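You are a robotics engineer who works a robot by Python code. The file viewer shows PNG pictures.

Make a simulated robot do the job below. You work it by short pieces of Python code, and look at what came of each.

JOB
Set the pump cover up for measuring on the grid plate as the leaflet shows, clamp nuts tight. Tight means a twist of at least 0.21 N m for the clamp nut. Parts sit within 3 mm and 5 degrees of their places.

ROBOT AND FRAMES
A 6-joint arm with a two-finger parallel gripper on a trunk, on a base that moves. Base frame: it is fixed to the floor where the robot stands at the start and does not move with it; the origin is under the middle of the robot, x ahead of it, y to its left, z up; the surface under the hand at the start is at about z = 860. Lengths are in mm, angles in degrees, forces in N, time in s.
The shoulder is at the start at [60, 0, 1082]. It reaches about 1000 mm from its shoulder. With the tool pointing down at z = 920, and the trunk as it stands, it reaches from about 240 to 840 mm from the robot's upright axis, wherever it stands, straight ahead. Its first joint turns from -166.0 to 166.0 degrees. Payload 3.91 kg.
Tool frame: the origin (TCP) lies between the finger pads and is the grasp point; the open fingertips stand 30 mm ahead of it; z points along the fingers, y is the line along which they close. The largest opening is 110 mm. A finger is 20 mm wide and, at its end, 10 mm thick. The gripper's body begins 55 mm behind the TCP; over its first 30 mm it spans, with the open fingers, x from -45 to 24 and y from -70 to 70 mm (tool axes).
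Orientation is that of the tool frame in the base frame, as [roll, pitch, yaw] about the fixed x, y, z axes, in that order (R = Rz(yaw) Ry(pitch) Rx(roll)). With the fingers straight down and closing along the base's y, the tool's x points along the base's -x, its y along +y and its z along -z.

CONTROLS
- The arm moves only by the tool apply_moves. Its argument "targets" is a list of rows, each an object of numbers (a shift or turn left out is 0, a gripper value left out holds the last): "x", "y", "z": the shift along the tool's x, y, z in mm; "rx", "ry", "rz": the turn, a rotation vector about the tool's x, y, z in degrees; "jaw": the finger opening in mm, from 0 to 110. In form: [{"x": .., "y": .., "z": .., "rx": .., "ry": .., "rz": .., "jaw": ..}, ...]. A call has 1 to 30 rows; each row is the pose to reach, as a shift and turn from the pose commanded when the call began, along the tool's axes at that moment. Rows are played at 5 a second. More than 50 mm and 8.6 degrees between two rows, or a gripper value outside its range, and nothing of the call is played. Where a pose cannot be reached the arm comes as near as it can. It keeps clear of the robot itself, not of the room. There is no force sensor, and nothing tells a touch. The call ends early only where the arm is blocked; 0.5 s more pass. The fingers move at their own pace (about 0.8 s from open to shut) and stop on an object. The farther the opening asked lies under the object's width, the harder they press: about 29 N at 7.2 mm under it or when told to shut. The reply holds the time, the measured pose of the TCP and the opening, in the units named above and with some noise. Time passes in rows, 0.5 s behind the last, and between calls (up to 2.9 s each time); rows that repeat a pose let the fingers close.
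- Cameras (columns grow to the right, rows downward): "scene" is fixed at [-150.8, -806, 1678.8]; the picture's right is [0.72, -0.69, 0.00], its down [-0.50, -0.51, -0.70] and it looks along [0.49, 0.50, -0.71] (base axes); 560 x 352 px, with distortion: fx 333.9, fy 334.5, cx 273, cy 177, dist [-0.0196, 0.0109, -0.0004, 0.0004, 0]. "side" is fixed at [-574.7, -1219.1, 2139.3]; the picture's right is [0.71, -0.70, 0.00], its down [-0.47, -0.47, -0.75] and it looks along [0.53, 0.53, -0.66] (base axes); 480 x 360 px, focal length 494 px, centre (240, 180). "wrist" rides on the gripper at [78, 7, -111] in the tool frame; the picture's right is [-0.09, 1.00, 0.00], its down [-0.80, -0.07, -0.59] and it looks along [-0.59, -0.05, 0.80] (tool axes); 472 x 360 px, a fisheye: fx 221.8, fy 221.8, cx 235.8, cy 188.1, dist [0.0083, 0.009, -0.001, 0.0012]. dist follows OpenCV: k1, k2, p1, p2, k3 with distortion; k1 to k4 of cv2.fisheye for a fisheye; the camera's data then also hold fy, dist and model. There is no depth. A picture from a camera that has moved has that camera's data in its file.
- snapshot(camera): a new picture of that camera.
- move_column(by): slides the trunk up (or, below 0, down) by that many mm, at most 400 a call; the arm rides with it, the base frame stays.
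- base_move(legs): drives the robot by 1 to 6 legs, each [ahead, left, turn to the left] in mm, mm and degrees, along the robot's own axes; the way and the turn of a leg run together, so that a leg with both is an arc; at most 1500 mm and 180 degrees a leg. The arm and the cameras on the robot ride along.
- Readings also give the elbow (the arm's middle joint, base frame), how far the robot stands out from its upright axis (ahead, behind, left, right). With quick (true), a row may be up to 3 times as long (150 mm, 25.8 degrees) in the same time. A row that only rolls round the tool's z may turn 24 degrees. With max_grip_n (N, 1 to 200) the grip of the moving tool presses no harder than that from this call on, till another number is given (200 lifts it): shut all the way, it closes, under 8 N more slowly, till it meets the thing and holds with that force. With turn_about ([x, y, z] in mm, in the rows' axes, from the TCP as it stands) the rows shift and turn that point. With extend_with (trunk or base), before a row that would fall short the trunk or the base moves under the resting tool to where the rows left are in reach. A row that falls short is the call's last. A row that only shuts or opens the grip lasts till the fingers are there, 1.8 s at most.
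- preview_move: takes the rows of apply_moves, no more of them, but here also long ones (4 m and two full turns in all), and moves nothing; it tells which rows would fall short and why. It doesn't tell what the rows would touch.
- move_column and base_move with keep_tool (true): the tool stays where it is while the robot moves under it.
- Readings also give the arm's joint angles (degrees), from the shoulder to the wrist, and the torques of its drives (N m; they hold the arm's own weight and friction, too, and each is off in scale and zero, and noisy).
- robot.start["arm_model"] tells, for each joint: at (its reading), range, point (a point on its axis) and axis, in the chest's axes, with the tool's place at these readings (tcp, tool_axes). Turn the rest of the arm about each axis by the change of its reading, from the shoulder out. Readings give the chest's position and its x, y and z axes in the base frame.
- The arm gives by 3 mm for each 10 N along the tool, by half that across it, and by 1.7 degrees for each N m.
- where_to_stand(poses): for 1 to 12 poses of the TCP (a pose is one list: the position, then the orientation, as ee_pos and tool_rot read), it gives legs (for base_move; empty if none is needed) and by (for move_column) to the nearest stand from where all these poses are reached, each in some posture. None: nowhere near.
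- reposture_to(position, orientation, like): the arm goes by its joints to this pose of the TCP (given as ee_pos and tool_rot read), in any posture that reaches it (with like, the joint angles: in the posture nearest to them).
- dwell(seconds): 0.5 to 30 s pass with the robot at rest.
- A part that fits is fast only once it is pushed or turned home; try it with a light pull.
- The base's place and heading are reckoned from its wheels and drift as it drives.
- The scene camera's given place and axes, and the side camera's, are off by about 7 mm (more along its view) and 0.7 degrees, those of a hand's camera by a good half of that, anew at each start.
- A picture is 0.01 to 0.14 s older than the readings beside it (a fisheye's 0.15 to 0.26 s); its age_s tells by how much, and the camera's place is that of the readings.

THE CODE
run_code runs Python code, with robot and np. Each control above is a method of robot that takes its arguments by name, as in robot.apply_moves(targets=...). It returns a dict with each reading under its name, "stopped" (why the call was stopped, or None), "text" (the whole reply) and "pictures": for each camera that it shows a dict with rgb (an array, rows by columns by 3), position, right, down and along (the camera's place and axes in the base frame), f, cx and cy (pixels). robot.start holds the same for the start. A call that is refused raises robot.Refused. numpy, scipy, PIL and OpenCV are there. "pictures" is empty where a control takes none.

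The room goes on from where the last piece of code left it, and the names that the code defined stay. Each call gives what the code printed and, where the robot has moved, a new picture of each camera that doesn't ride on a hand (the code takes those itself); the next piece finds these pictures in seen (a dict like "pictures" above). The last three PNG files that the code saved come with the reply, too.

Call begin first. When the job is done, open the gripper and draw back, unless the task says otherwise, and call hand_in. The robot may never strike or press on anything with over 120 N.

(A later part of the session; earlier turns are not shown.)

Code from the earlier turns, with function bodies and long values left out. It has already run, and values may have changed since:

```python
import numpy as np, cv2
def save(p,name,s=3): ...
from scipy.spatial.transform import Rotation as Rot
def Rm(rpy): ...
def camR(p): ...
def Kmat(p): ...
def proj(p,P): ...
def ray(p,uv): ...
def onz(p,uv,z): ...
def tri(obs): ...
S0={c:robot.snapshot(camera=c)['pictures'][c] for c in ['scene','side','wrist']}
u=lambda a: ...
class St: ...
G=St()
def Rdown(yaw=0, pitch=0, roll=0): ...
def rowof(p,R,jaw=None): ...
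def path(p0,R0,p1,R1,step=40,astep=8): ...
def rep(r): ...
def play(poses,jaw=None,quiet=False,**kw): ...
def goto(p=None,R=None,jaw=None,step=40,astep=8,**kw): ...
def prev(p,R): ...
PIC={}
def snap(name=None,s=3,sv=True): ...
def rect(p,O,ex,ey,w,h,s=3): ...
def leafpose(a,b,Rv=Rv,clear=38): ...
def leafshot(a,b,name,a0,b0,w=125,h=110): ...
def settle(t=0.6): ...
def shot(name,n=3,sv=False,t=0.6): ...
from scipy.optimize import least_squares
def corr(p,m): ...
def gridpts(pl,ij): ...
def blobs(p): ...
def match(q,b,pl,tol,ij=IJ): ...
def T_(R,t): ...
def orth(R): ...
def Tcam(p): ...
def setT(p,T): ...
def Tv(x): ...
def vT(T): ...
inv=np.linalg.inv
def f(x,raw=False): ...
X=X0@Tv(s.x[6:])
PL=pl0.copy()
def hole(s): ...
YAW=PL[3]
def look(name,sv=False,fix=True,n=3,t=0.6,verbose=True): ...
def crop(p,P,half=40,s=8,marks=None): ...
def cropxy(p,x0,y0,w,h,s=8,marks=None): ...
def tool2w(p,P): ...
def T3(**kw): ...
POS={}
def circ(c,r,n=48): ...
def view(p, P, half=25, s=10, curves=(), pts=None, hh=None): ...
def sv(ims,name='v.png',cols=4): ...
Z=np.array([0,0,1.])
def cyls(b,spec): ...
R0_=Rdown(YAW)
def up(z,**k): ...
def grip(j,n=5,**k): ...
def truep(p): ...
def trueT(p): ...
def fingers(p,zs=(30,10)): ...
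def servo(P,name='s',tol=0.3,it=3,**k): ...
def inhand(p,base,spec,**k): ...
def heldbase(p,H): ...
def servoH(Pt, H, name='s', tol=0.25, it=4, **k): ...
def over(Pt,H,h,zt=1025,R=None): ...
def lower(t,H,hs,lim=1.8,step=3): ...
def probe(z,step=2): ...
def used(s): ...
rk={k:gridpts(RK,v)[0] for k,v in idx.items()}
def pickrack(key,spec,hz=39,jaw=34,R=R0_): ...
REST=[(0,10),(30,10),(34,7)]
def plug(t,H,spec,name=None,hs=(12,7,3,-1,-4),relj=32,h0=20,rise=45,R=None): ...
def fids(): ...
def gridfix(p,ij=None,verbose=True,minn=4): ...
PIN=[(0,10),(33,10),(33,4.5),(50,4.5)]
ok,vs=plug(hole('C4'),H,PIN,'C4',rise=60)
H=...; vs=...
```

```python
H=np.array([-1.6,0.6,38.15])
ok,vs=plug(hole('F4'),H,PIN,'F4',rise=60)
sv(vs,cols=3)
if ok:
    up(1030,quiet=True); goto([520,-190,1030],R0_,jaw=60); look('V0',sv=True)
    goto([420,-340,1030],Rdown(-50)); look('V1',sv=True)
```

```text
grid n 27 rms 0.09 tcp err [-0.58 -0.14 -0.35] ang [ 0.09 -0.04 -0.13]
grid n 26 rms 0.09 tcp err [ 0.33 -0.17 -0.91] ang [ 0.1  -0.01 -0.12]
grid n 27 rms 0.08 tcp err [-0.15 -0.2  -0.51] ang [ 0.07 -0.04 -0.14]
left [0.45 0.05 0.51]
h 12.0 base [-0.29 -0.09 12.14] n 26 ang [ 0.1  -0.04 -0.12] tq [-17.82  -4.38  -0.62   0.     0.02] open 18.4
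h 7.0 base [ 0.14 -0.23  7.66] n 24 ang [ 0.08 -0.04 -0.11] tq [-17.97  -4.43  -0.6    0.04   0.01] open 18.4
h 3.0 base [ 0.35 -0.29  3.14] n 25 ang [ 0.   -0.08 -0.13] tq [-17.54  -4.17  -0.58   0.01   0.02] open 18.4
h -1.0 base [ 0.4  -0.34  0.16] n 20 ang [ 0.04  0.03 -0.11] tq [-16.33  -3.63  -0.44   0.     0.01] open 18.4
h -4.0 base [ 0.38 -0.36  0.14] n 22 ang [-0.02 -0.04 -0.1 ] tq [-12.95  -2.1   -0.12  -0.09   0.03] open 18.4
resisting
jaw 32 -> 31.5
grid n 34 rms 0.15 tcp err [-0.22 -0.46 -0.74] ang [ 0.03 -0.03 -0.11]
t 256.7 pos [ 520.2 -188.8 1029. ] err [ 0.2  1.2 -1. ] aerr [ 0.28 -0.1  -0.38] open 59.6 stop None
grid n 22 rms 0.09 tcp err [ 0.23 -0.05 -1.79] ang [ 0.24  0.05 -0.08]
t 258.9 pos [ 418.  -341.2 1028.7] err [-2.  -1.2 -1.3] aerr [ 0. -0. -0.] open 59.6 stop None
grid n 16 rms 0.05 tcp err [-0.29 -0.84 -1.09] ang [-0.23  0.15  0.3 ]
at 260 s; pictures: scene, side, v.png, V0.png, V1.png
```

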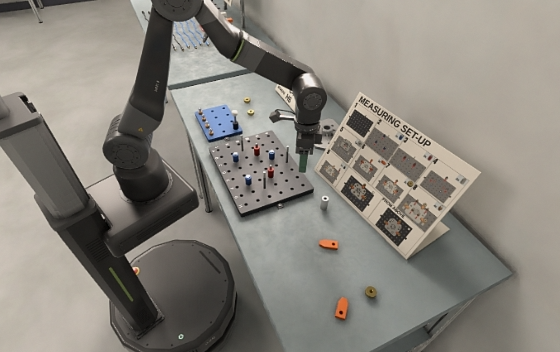

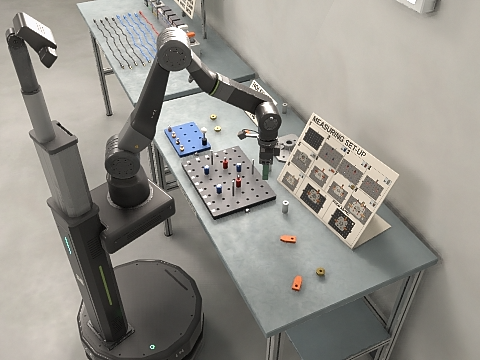

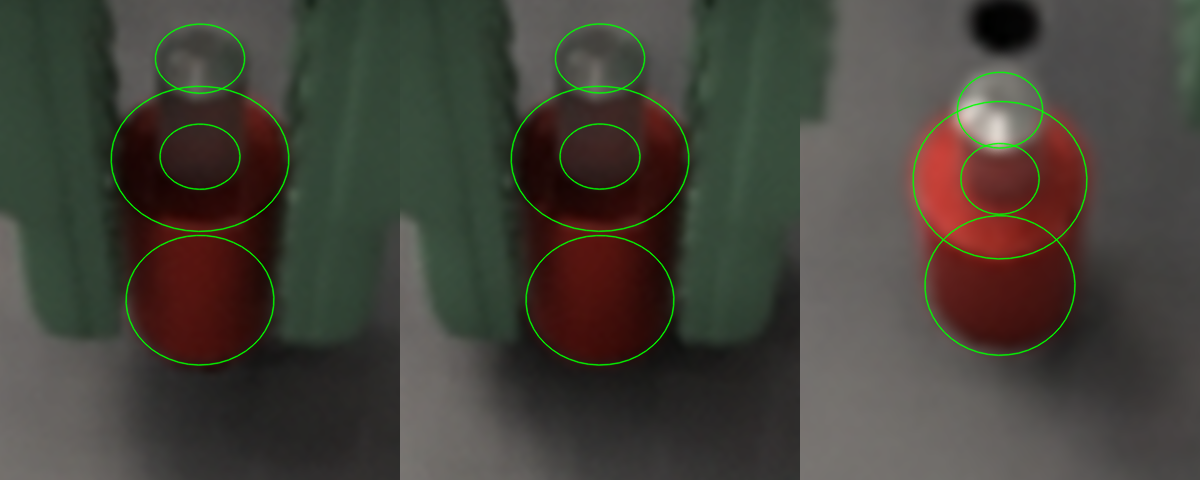

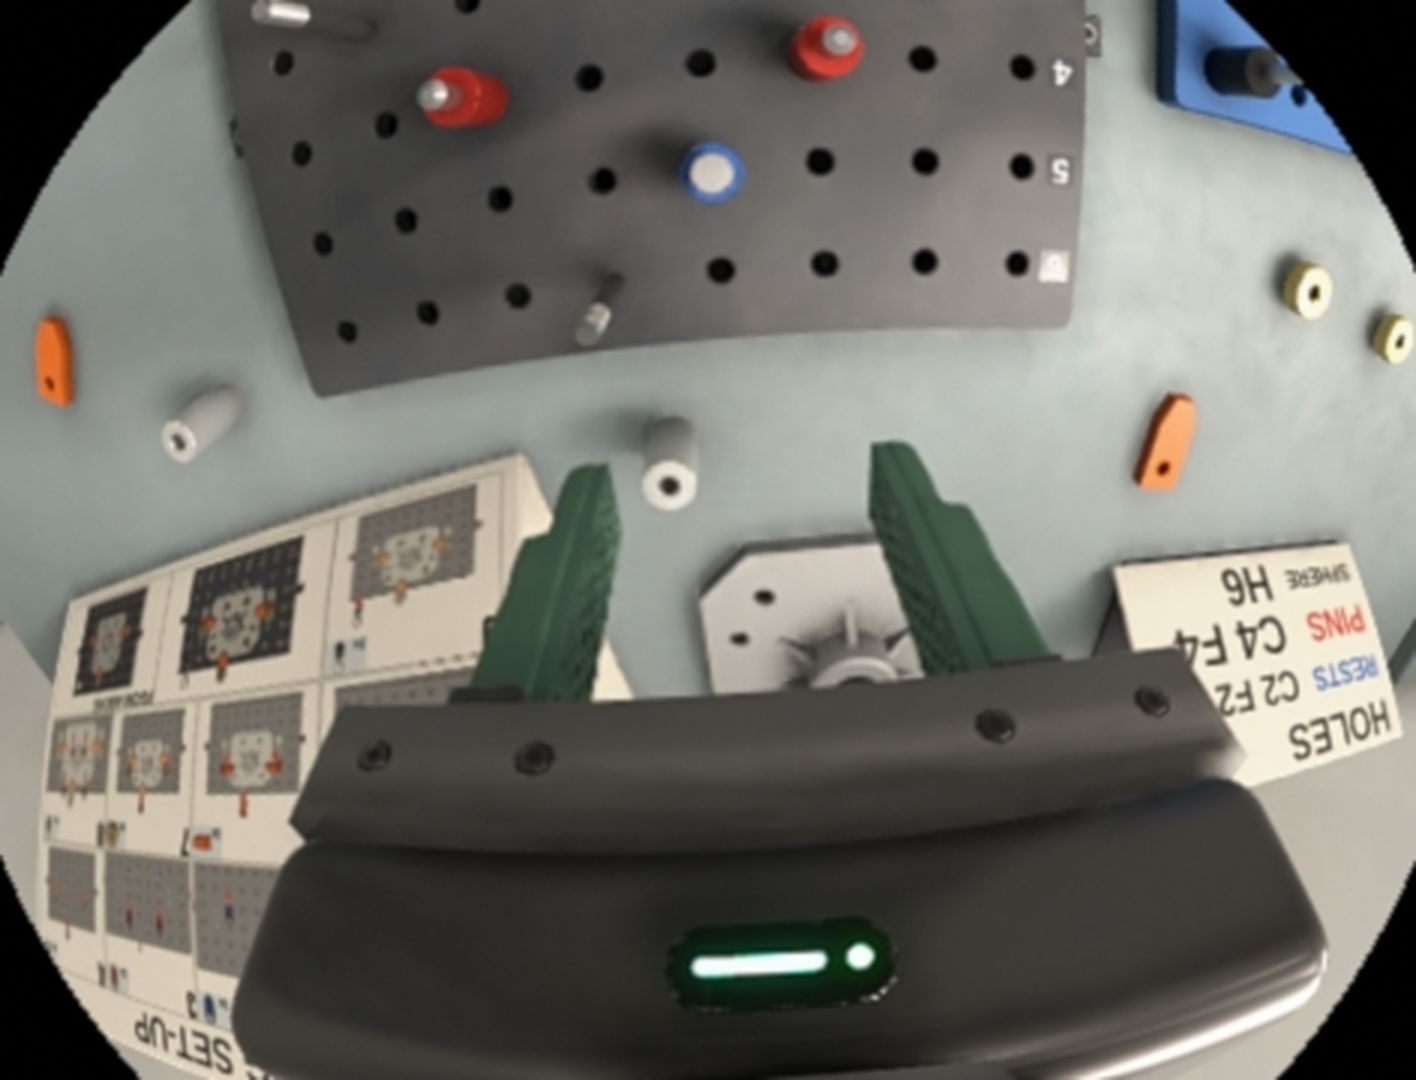

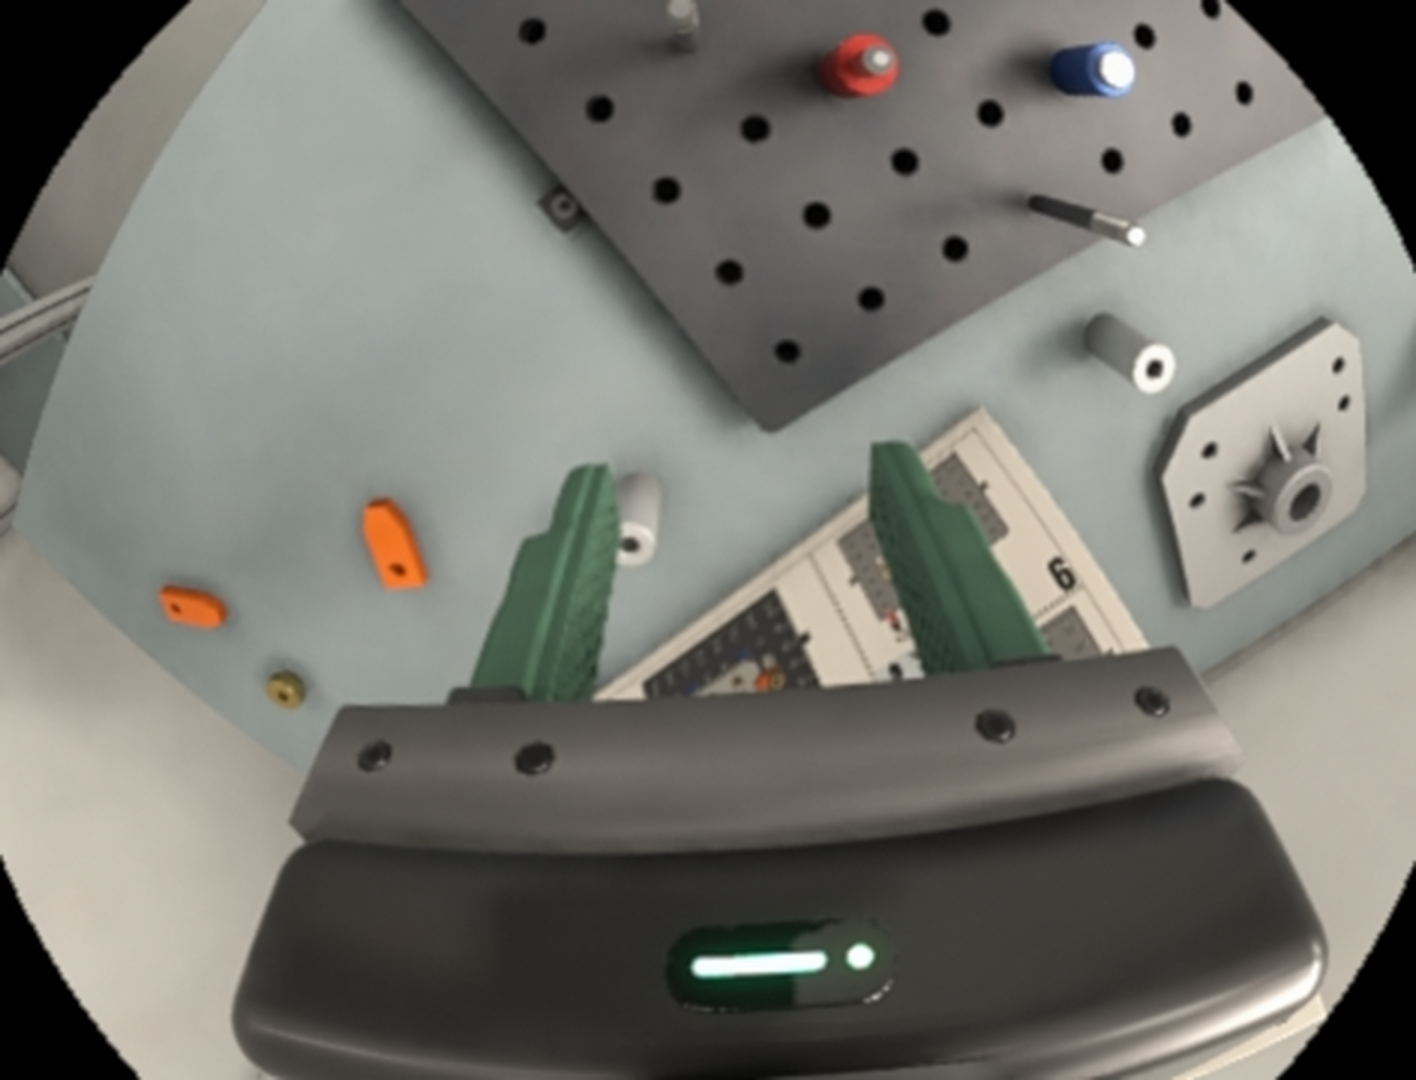

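```python
obs=dict(
sl1=dict(V0=(669,485),V1=(1154,369),A0=(875,357),A2=(436,264),A1=(270,298)),
sl2=dict(V0=(178,441),V1=(630,544),A0=(467,252),C0=(288,541)),
clB=dict(V0=(49,383),V1=(399,569),A0=(276,181)),
clC=dict(V1=(176,607),A0=(75,140)),
nutC=dict(V1=(283,693),A0=(95,241),C0=(42,513)),
studE=dict(V1=(1136,236),A0=(905,259),V0=(587,334)),
cv1=dict(V0=(765,597),V1=(1210,450),A2=(529,399),A0=(888,448),A1=(392,365)),
cv2=dict(V0=(739,638),V1=(1198,499),A2=(509,441),A0=(860,478),A1=(384,397)),
cv3=dict(V1=(1338,365),A2=(705,403),A1=(551,355)),
cv4=dict(V1=(1344,402),A2=(706,446),A1=(560,387)),
cv5=dict(V1=(1249,556),A2=(565,538),A0=(878,547)),
cv6=dict(A2=(654,541),A0=(946,548),A1=(531,456)),
boss=dict(A2=(599,496),A0=(936,526),A1=(466,443),V1=(1305,500)),
)
for k,v in obs.items():
    POS[k],e=T3(**v); print(k,POS[k],e)
print(hole('E6'))
print(onz(PIC['A2'],u((951,665)),POS['sl1'][2]),onz(S0['scene'],u((963,263)),POS['sl1'][2]),onz(S0['scene'],u((916,443)),POS['sl1'][2]))
ZT=859.5
ims=[]
for n,k in [('V0','sl1'),('V1','sl1'),('V1','sl2'),('V0','sl2')]:
    b=np.r_[POS[k][:2],ZT]; h=POS[k][2]-ZT
    ims.append(view(PIC[n],b+Z*20,25,8,cyls(b,[(0,12),(h,12),(h,4.5)]),hh=35))
for n,k in [('V1','E6'),('R1','B3'),('C10','G3'),('C10','B3')]:
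    b=hole(k); ims.append(view(PIC[n],b+Z*40,25,8,cyls(b,[(0,4),(54,4),(72,4)]),hh=40))
sv(ims)
```

```text
sl1 [ 559.43 -232.65  905.22] 0.3
sl2 [ 432.9  -431.96  905.82] 0.3
clB [ 346.43 -541.26  871.46] 0.4
clC [ 246.28 -607.29  926.07] 5.6
nutC [ 302.02 -705.75  871.86] 0.7
studE [ 481.05 -218.62  952.19] 0.3
cv1 [ 655.01 -226.56  871.83] 0.2
cv2 [ 676.7  -249.37  872.09] 0.3
cv3 [ 686.66 -128.74  871.21] 0.2
cv4 [ 713.68 -135.24  871.35] 0.1
cv5 [ 753.58 -242.42  871.45] 0.2
cv6 [ 771.34 -185.64  871.01] 0.1
boss [ 714.25 -199.75  898.72] 0.4
[ 480.97 -218.7   879.3 ]
[[907.26  -4.31 905.22]] [[910.47  -8.28 905.22]] [[ 559.84 -233.    905.22]]
at 260 s; pictures: v.png
```

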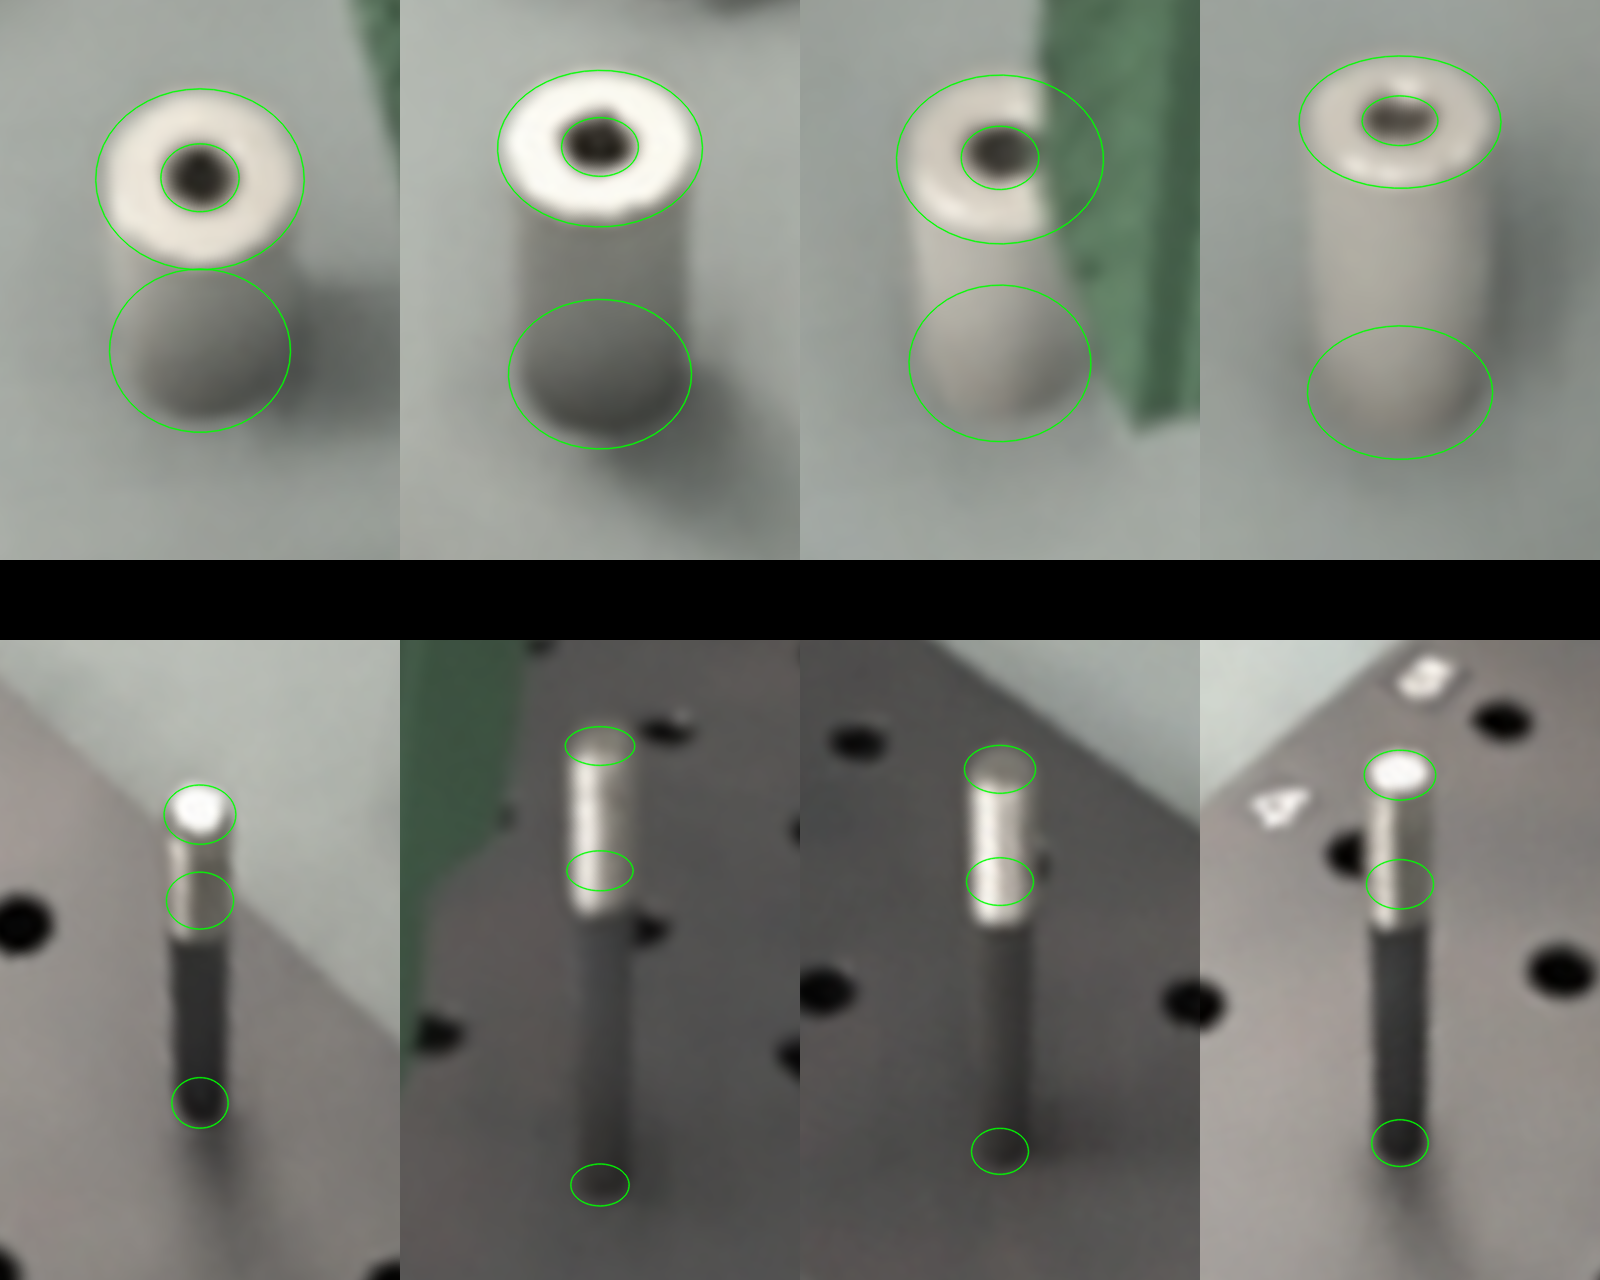

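```python
ZT=860.0
def darkc(p,P,r=7,s=8,dark=True):
    # centroid of the dark spot near world point P in its horizontal plane; returns world point
    P=np.array(P,float); c=P.copy()
    for i in range(3):
        im=rect(p,c+np.array([-r,-r,0]),[1,0,0],[0,1,0],2*r,2*r,s).astype(float).mean(2)
        if not dark: im=255-im
        yy,xx=np.mgrid[:im.shape[0],:im.shape[1]]; x=(xx+.5)/s-r; y=(yy+.5)/s-r; rr=np.hypot(x,y)
        hi=np.median(im[(rr>r-1)&(rr<r)]); lo=np.percentile(im[rr<r*.6],10)
        w=np.clip((hi-im)/(hi-lo)-0.3,0,0.4)*(rr<r)
        c=c+np.array([(w*x).sum(),(w*y).sum(),0])/w.sum()
    return c
def totool(p,P): return (inv(trueT(p))@np.r_[P,1])[:3]
SLV=[(0,11.5),(45.3,11.5),(45.3,4.5)]
def picktab(b,htop,spec,hz,R,jaw,ztr=1030,hov=35,r=7,off=np.zeros(3),lift=30):
    # b: base centre on table; feature (bore) at height htop; off: TCP offset from the bore (world)
    b=np.array(b,float)
    up(max(ztr,G.p[2]),quiet=True); goto([b[0]+off[0],b[1]+off[1],G.p[2]],R,jaw=jaw,quiet=True)
    hh=max(htop+30+12,hz+15)
    goto(b+off+Z*(hh+15),quiet=True); goto(b+off+Z*hh,step=8,quiet=True)
    p=look('h'); c=darkc(p,b+Z*htop,r); print('bore seen',c,'vs',b); b=c-Z*htop
    v0=view(p,b+Z*htop*.6,25,8,cyls(b,spec)+fingers(p),hh=30)
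    e=b+off-R@np.array([0,.55,0])-truep(p); e[2]=0
    goto(G.p+e,quiet=True)
    return b,v0,truep(p)[2]-G.p[2]
def grasp(b,htop,spec,hz,dz,r=7,lift=30):
    up(b[2]+hz-dz,step=10,quiet=True); grip(0); p1=look('g1')
    H=totool(p1,darkc(p1,b+Z*htop,r)-Z*htop); print('base in tool',H)
    v1=view(p1,heldbase(p1,H)+Z*htop*.6,25,8,cyls(heldbase(p1,H),spec),hh=30)
    up(G.p[2]+8,step=4,quiet=True); up(G.p[2]+lift-8,step=10,quiet=True); p3=look('g3')
    H2=totool(p3,darkc(p3,heldbase(p3,H)+Z*htop,r)-Z*htop); print('lifted',H2)
    bw=heldbase(p3,H2); v2=view(p3,bw+Z*htop*.6,25,8,cyls(bw,spec),hh=30)
    return H2,[v1,v2]
goto([470,-250,1035],Rdown(-60),jaw=44)
b,v0,dz=picktab(np.r_[POS['sl1'][:2],ZT],45.3,SLV,45,Rdown(-60),44)
sv([v0]); save(PIC['h'],'w.png',2)
```

```text
t 260.6 pos [ 469.6 -250.  1035.3] err [-0.4  0.   0.3] aerr [ 0.14 -0.04 -0.1 ] open 43.8 stop None
grid n 16 rms 0.12 tcp err [-0.42 -0.66 -0.7 ] ang [0.54 0.09 0.24]
bore seen [ 559.57 -232.71  905.3 ] vs [ 559.43 -232.65  860.  ]
at 264 s; pictures: scene, side, v.png, w.png
```

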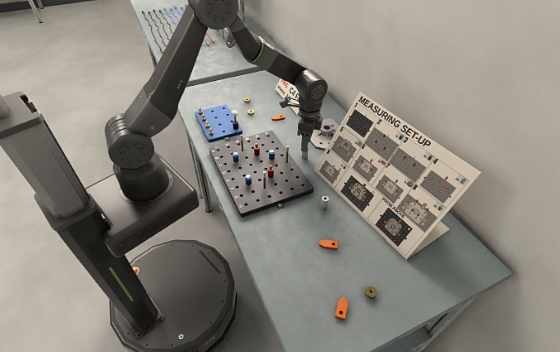

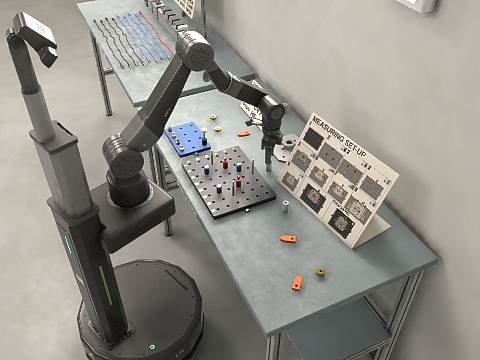

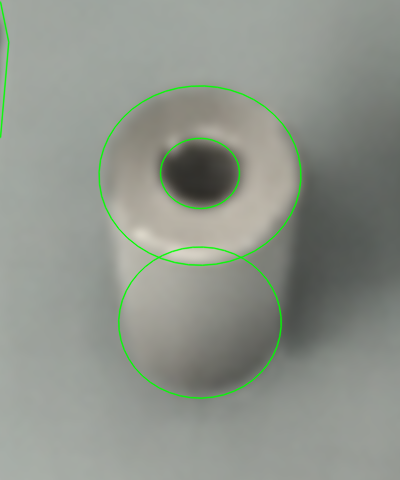

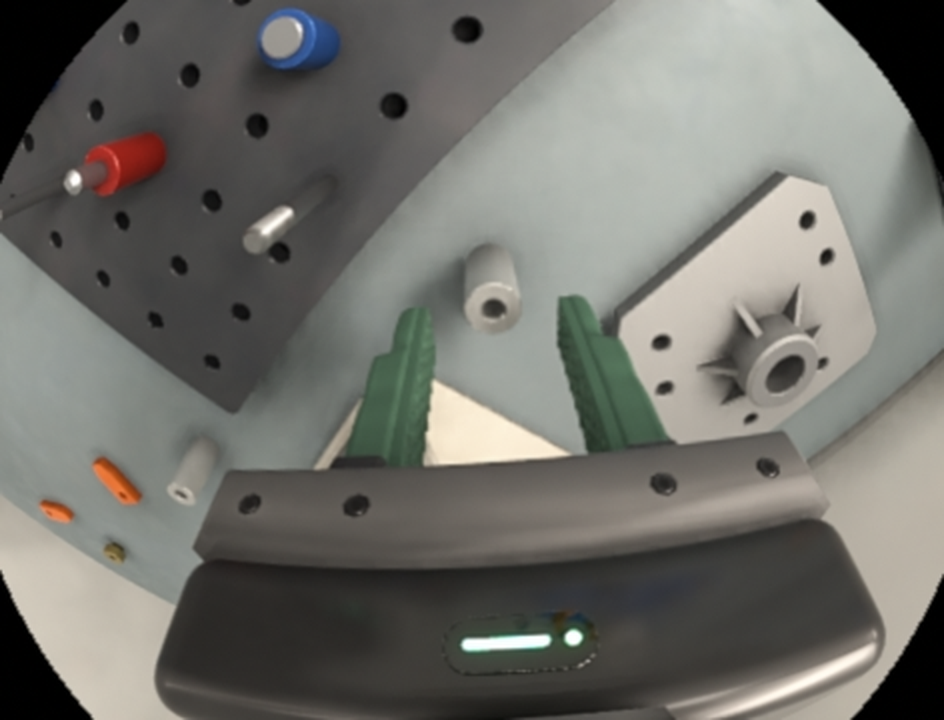

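```python
H,vs=grasp(b,45.3,SLV,46,dz)
t=hole('E6'); up(1030,quiet=True)
over(t,H,80,zt=1030,R=Rdown(YAW-45)); p=servoH(t+Z*80,H,tol=.3)
bw=heldbase(p,H); print(totool(p,darkc(p,bw+Z*45.3)-Z*45.3))
vs.append(view(p,bw,25,8,cyls(bw,SLV)+cyls(t,[(50,4),(73,4)]),hh=45)); sv(vs)
```

```text
jaw 0 -> 21.0
grid n 10 rms 0.14 tcp err [-0.45 -0.76 -0.36] ang [ 0.35 -0.14  0.18]
base in tool [-0.93  1.33 46.34]
grid n 14 rms 0.10 tcp err [-1.06 -0.81 -0.23] ang [ 0.33 -0.13  0.24]
lifted [-0.98  0.81 46.34]
grid n 28 rms 0.09 tcp err [-0.25 -0.09 -0.92] ang [ 0.25 -0.19 -0.02]
left [ 0.09 -0.11  0.91]
[-0.91  0.64 46.34]
at 275 s; pictures: scene, side, v.png
```

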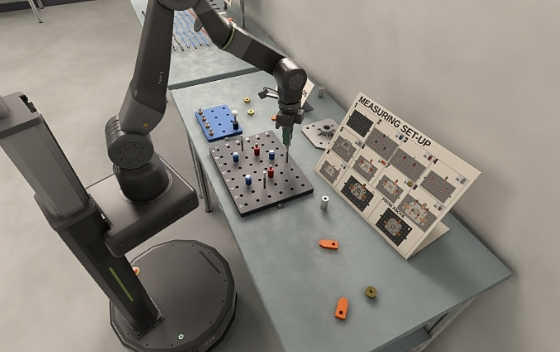

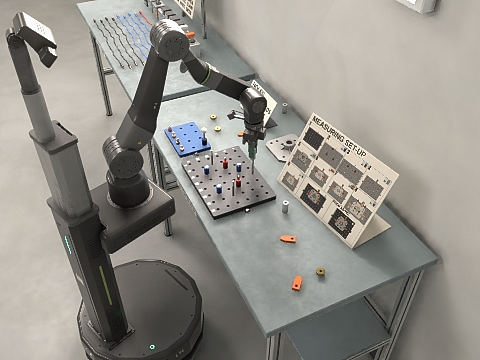

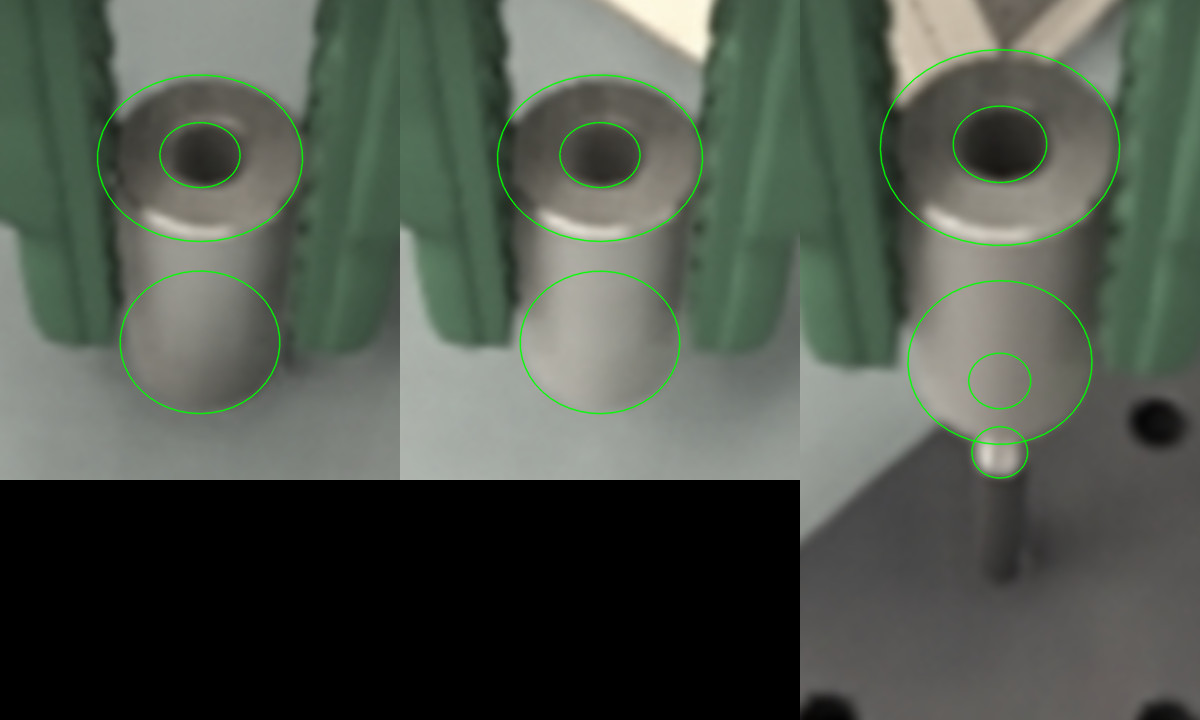

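```python
o=lower(t,H,[75,72,69,65,55,40,25,10,3,-1,-3],step=4)
sv([view(p,heldbase(p,H)+Z*25,22,8,cyls(heldbase(p,H),SLV),hh=30) for p in o])
```

```text
h 75.0 base [-0.22 -0.57 75.8 ] n 28 ang [ 0.24 -0.18 -0.03] tq [-18.89  -6.67  -0.82   0.     0.03] open 21.0
h 72.0 base [ 0.01 -0.48 73.  ] n 28 ang [ 0.24 -0.2  -0.03] tq [-19.05  -6.68  -0.77  -0.01   0.04] open 21.0
h 69.0 base [-0.02 -0.37 69.54] n 28 ang [ 0.21 -0.22 -0.04] tq [-18.56  -6.68  -0.8   -0.02   0.04] open 21.0
h 65.0 base [-0.01 -0.88 65.51] n 28 ang [ 0.24 -0.24 -0.01] tq [-19.27  -6.18  -0.88   0.14   0.02] open 21.0
h 55.0 base [ 0.4  -0.43 55.49] n 27 ang [ 0.26 -0.17 -0.03] tq [-19.58  -6.3   -0.78   0.02   0.03] open 21.0
h 40.0 base [-0.05 -0.26 40.67] n 26 ang [ 0.27 -0.26 -0.03] tq [-19.28  -4.94  -0.55   0.55   0.08] open 21.0
h 25.0 base [ 0.05 -0.63 25.94] n 26 ang [ 0.26 -0.17 -0.03] tq [-20.09  -5.84  -0.72  -0.04   0.04] open 21.0
h 10.0 base [ 0.01 -0.78 10.53] n 22 ang [ 0.25 -0.16 -0.03] tq [-20.06  -4.52  -0.78   0.44   0.01] open 21.0
h 3.0 base [ 0.03 -0.74  3.43] n 24 ang [ 0.25 -0.27 -0.02] tq [-19.1   -3.29  -0.68   0.74  -0.01] open 21.0
h -1.0 base [-0.03 -0.27  0.34] n 23 ang [ 0.3  -0.17 -0.01] tq [-18.57  -3.84  -0.8    0.35   0.01] open 21.0
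h -3.0 base [-0.03 -0.32  0.33] n 24 ang [ 0.29 -0.16 -0.01] tq [-16.84  -3.15  -0.62   0.14   0.04] open 21.0
resisting
at 289 s; pictures: scene, side, v.png
```

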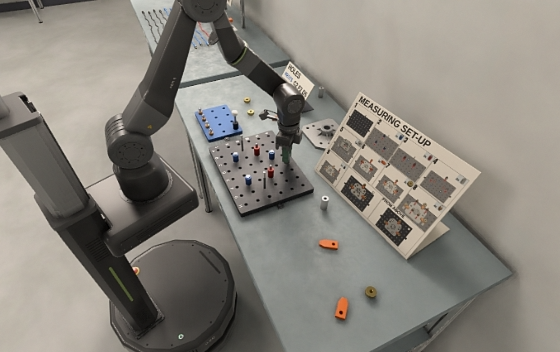

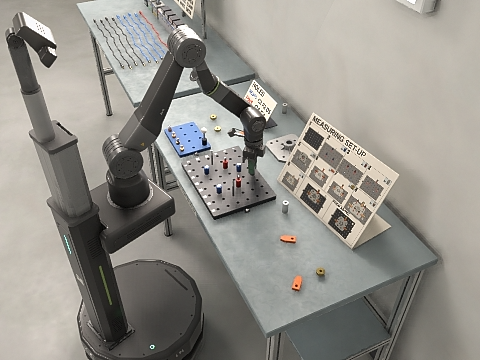

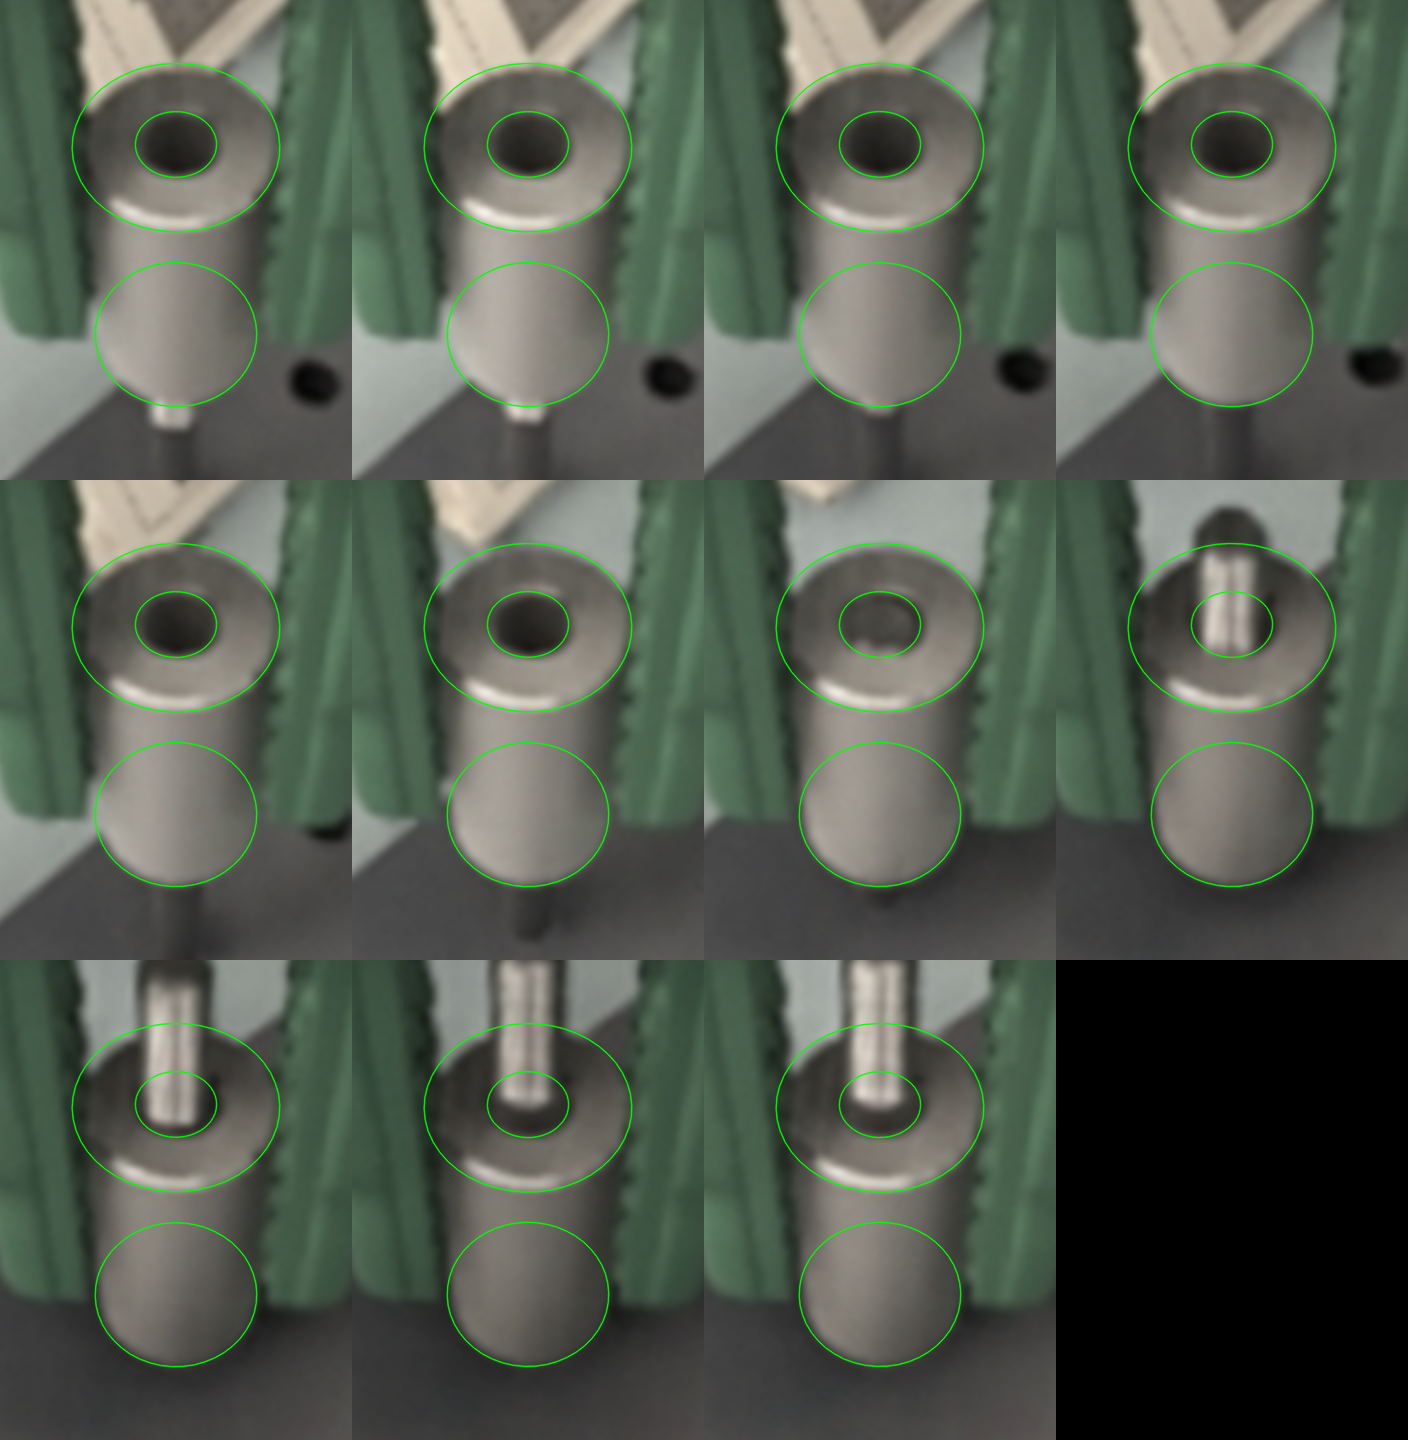

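```python
up(G.p[2]+2.5,quiet=True); grip(36); up(G.p[2]+70,step=12,quiet=True)
p=look('a'); va=view(p,t+Z*35,25,8,cyls(t,SLV),hh=35)
up(1035,quiet=True); goto([420,-340,1035],Rdown(YAW),quiet=True)
b,v0,dz=picktab(np.r_[POS['sl2'][:2],ZT],45.3,SLV,45,Rdown(YAW),44)
sv([va,v0]); save(PIC['h'],'w.png',2)
```

```text
jaw 36 -> 36.2
grid n 27 rms 0.10 tcp err [-0.31 -0.36 -0.33] ang [ 0.34 -0.11 -0.03]
grid n 9 rms 0.04 tcp err [ 0.04  0.06 -0.7 ] ang [-0.04  0.06  0.07]
bore seen [ 432.78 -432.43  905.3 ] vs [ 432.9  -431.96  860.  ]
at 300 s; pictures: scene, side, v.png, w.png
```

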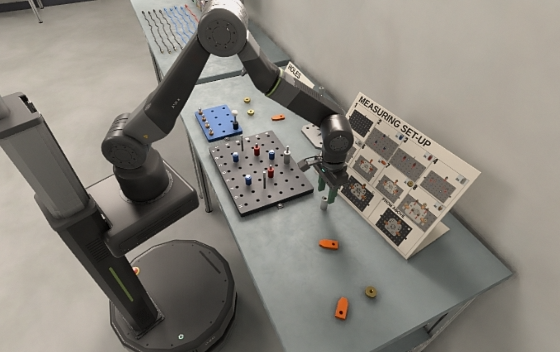

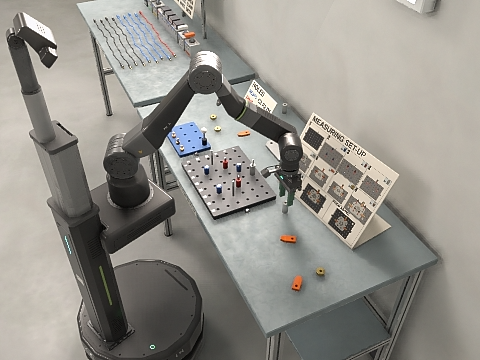

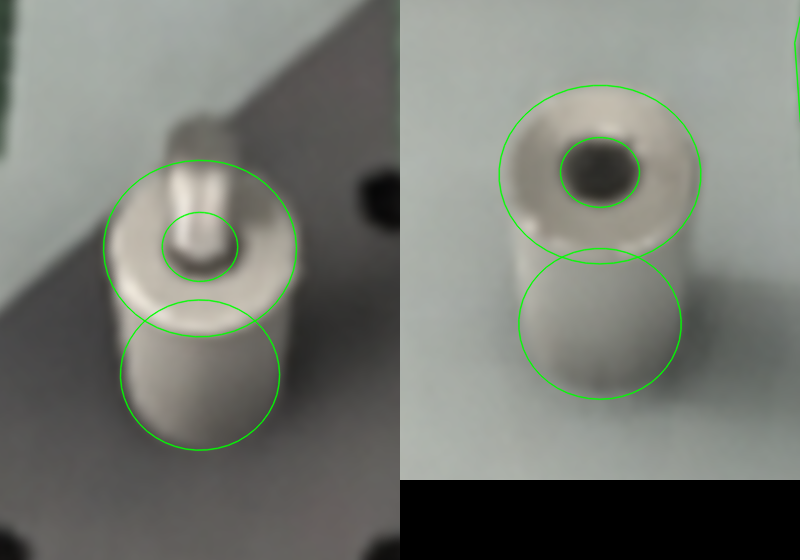

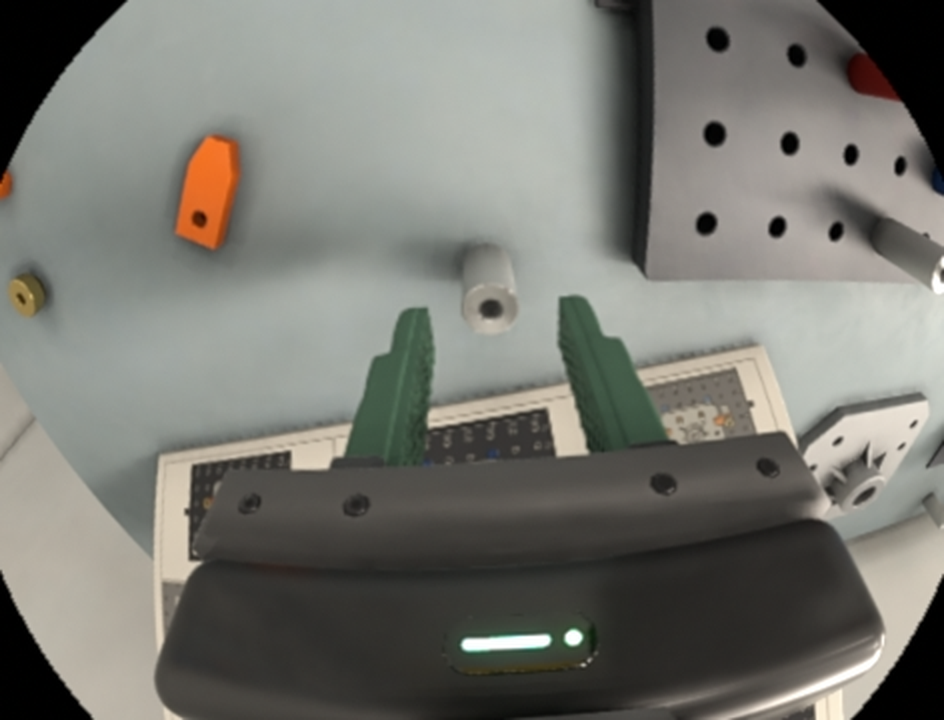

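```python
SLV=[(0,11),(45.3,11),(45.3,4.5)]
def sleeve_on(t,H,R):
    up(1030,quiet=True); over(t,H,80,zt=1030,R=R); p=servoH(t+Z*80,H,tol=.35)
    H2=totool(p,darkc(p,heldbase(p,H)+Z*45.3)-Z*45.3); print('in hand',H2)
    o=lower(t,H,[73,69,64,50,30,10,3,-1,-3],step=4)
    p=o[-1]; e=heldbase(p,H)-t
    vs=[view(q,heldbase(q,H)+Z*25,25,8,cyls(heldbase(q,H),SLV),hh=30) for q in (o[0],o[-1])]
    if e[2]>1.5: print('NOT DOWN'); up(G.p[2]+6,step=3); return False,vs
    up(G.p[2]+2.5,quiet=True); grip(36); up(G.p[2]+70,step=12,quiet=True)
    p=look('a'); vs.append(view(p,t+Z*35,25,8,cyls(t,SLV),hh=30)); return True,vs
H,vs=grasp(b,45.3,SLV,46,dz)
ok,v2=sleeve_on(hole('G3'),H,R0_); sv(vs+v2,cols=5)
```

```text
jaw 0 -> 20.8
grid n 7 rms 0.04 tcp err [ 0.21 -0.45 -0.31] ang [-0.07  0.06  0.09]
base in tool [ 0.63  0.96 46.39]
grid n 9 rms 0.05 tcp err [ 0.96  0.06 -0.7 ] ang [-0.09  0.02  0.06]
lifted [ 0.74  1.06 46.39]
grid n 36 rms 0.10 tcp err [-0.43  0.14 -0.21] ang [ 0.05 -0.01  0.09]
grid n 36 rms 0.10 tcp err [-0.86  0.34 -0.21] ang [ 0.05 -0.01  0.09]
grid n 36 rms 0.12 tcp err [-0.24  0.41 -0.33] ang [0.05 0.01 0.09]
grid n 36 rms 0.12 tcp err [-0.55 -0.3   0.07] ang [ 0.04 -0.01  0.09]
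left [ 0.3   0.71 -0.07]
in hand [ 0.67  1.64 46.39]
h 73.0 base [-0.24 -0.22 72.52] n 35 ang [ 0.  -0.   0.1] tq [-14.68  -6.    -0.74  -0.01   0.01] open 20.8
h 69.0 base [-0.19  0.   68.93] n 35 ang [ 0.04 -0.04  0.09] tq [-14.57  -5.68  -0.89   0.1    0.01] open 20.8
h 64.0 base [-0.22  0.02 63.76] n 34 ang [-0.03 -0.04  0.09] tq [-14.74  -5.49  -0.79   0.06   0.01] open 20.8
h 50.0 base [-0.07 -0.13 49.54] n 33 ang [-0.04  0.01  0.1 ] tq [-15.05  -5.22  -0.75   0.02   0.02] open 20.8
h 30.0 base [-0.28 -0.09 29.66] n 32 ang [-0.07 -0.    0.1 ] tq [-15.59  -4.87  -0.72   0.05   0.  ] open 20.8
h 10.0 base [-0.23 -0.25  9.67] n 27 ang [-0.02  0.06  0.1 ] tq [-16.35  -4.31  -0.65   0.06   0.03] open 20.8
h 3.0 base [-0.04 -0.25  2.73] n 27 ang [-0.02  0.07  0.1 ] tq [-16.65  -4.24  -0.65  -0.05   0.07] open 20.8
h -1.0 base [-0.09 -0.29  0.51] n 26 ang [-0.08 -0.03  0.11] tq [-15.36  -3.77  -0.48  -0.09   0.07] open 20.8
h -3.0 base [-0.07 -0.3   0.5 ] n 26 ang [-0.13 -0.09  0.12] tq [-13.06  -2.9   -0.3   -0.11   0.01] open 20.8
resisting
jaw 36 -> 36.0
grid n 36 rms 0.14 tcp err [-0.1  -0.36 -1.06] ang [-0.01 -0.07  0.08]
at 331 s; pictures: scene, side, v.png
```

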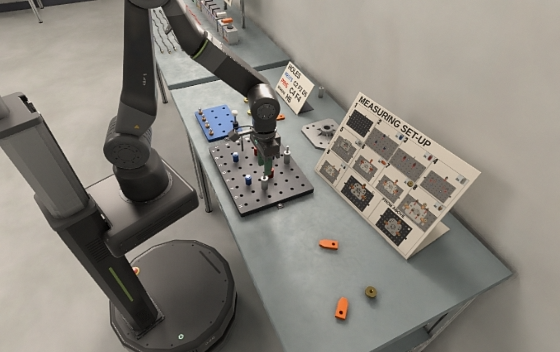

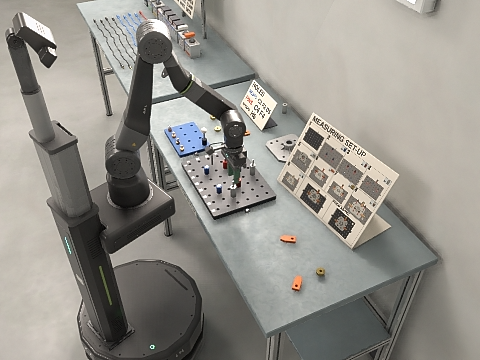

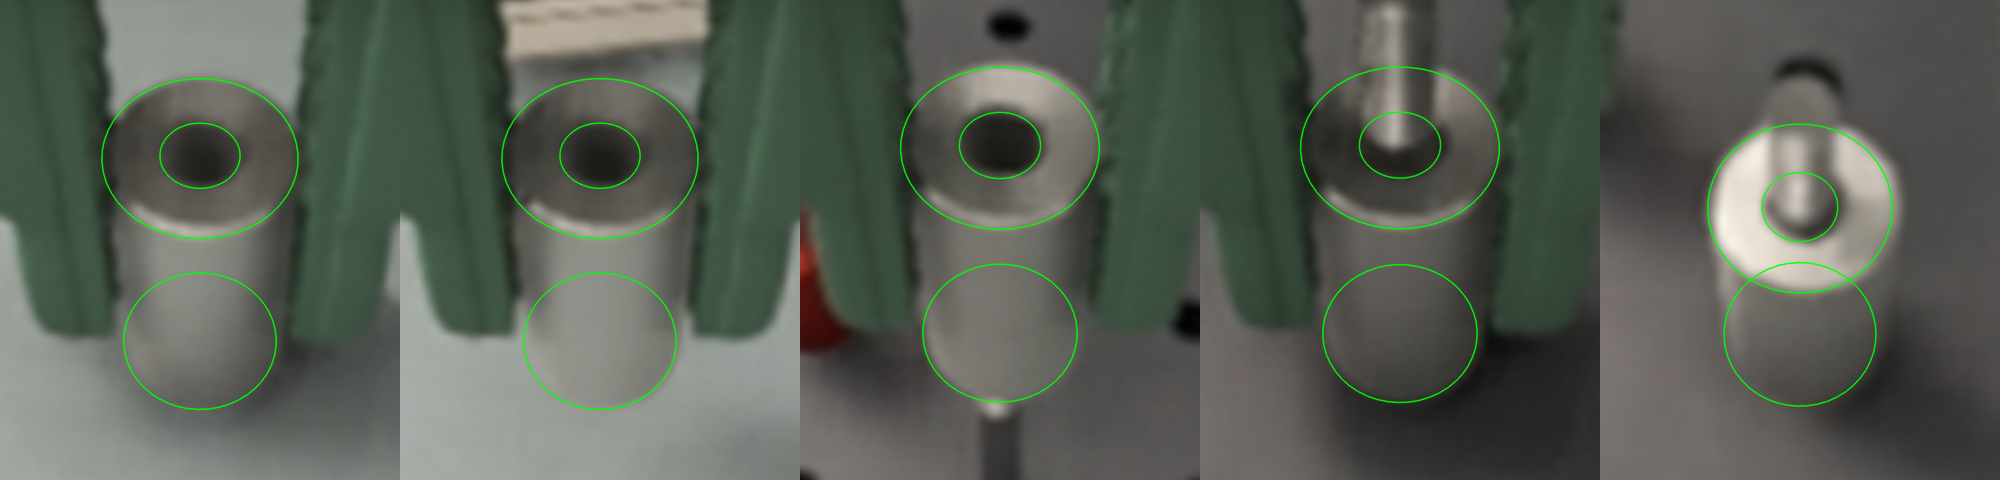

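```python
for k,v in dict(BR=dict(A1=(721,358),A2=(873,423),A0=(1116,473),V0=(1113,566)),BL=dict(A1=(1035,380),A2=(1160,459),A0=(1277,492),V0=(1349,545)),TR=dict(A1=(723,585),A2=(895,649)),TL=dict(A0=(1300,638),V0=(1402,735))).items():
    POS['card'+k],e=T3(**v); print(k,POS['card'+k],e)
print('card foot',onz(PIC['A2'],u((865,538)),861),onz(S0['scene'],u((942,328)),861))
print('table back edge',onz(PIC['A2'],u([(400,635),(800,660),(1220,662)]),860))
print('table front edge',onz(PIC['R0'],u([(300,100),(800,10),(1200,50)]),860))
print('leaflet foot',onz(PIC['A2'],u([(352,255),(432,524)]),861))
up(1080,quiet=True)
for pit in (0,10,20,30):
    for z in (905,1000,1080):
        ps=path(G.p,G.R,np.array([908,-5,z]),Rdown(0,pit),150,20)
        print(pit,z,robot.preview_move(targets=[rowof(a,b) for a,b in ps])['text'][:260])
print(G.last['text'])
```

```text
BR [724.78 -33.76 867.69] 0.4
BL [793.27 172.28 868.57] 1.0
TR [795.68 -55.36 984.48] 0.3
TL [861.88 151.42 988.35] 0.1
card foot [[812.26 -49.9  861.  ]] [[814.14 -56.63 861.  ]]
table back edge [[ 810.79 -419.6   860.  ]
 [ 915.38 -113.68  860.  ]
 [1056.64  303.77  860.  ]]
table front edge [[262.14 -21.27 860.  ]
 [330.84 167.74 860.  ]
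 [384.92 335.63 860.  ]]
leaflet foot [[ 535.29 -300.92  861.  ]
 [ 722.45 -335.27  861.  ]]
0 905 would fall short: row 5 (row 5: joint 3 at its end (1 is at the shoulder); short by 66.0 mm and 2.0 degrees; no clear posture reaches the last pose from here; it does with the base 200.0 mm ahead and 0.0 to the left; with extend_with the robot looks for a plac
0 1000 would fall short: row 5 (row 5: joint 3 at its end (1 is at the shoulder); short by 75.0 mm and 2.0 degrees; no clear posture reaches the last pose from here; it does with the base 200.0 mm ahead and 0.0 to the left; with extend_with the robot looks for a plac
0 1080 would fall short: row 5 (row 5: joint 3 at its end (1 is at the shoulder); short by 91.0 mm and 3.0 degrees; no clear posture reaches the last pose from here; it does with the base 200.0 mm ahead and 0.0 to the left; with extend_with the robot looks for a plac
10 905 would fall short: row 5 (row 5: joint 3 at its end (1 is at the shoulder); short by 26.0 mm and 1.0 degrees; no clear posture reaches the last pose from here; it does with the base 100.0 mm ahead and 0.0 to the left; it does with the tool turned by [0.0, -30.0
10 1000 would fall short: row 5 (row 5: joint 3 at its end (1 is at the shoulder); short by 36.0 mm and 1.0 degrees; no clear posture reaches the last pose from here; it does with the base 100.0 mm ahead and 0.0 to the left; it does with the tool turned by [0.0, -30.0
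10 1080 would fall short: row 5 (row 5: joint 3 at its end (1 is at the shoulder); short by 54.0 mm and 1.0 degrees; no clear posture reaches the last pose from here; it does with the base 200.0 mm ahead and 0.0 to the left; it does with the tool turned by [0.0, -30.0
20 905 every row is in reach
20 1000 every row is in reach
20 1080 would fall short: row 5 (row 5: joint 3 at its end (1 is at the shoulder); short by 12.0 mm and 0.0 degrees; no clear posture reaches the last pose from here; it does with the base 100.0 mm ahead and 0.0 to the left; it does with the tool turned by [20.0, -21.
30 905 every row is in reach
30 1000 every row is in reach
30 1080 every row is in reach
clock: 332.0
ee_pos: [341.2, -257.7, 1081.2]
tool_rot: [179.8, 0.1, 161.1]
opening: 36.0
joint angles: [32.7, 18.1, 0.0, 101.5, 0.1, 60.3, -13.9]
joint torques: [0.17, -12.18, -0.13, -7.38, -0.85, -0.08, 0.01]
elbow: [129.1, -43.1, 1506.0]
joints allow a turn about the tool's z of: [180.0, -150.0]
trunk travel left (down, up): [-497.0, 43.0]
robot x, y, heading: [-1.7, 3.6, -0.1]
stands out: [432.0, 280.0, 280.0, 319.0]
chest position: [0.8, -0.1, 1081.8]
chest axes: [[1.0, 0.0, -0.0003], [0.0, 1.0, 0.0006], [0.0003, -0.0006, 1.0]]
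at 332 s; pictures: scene, side
```

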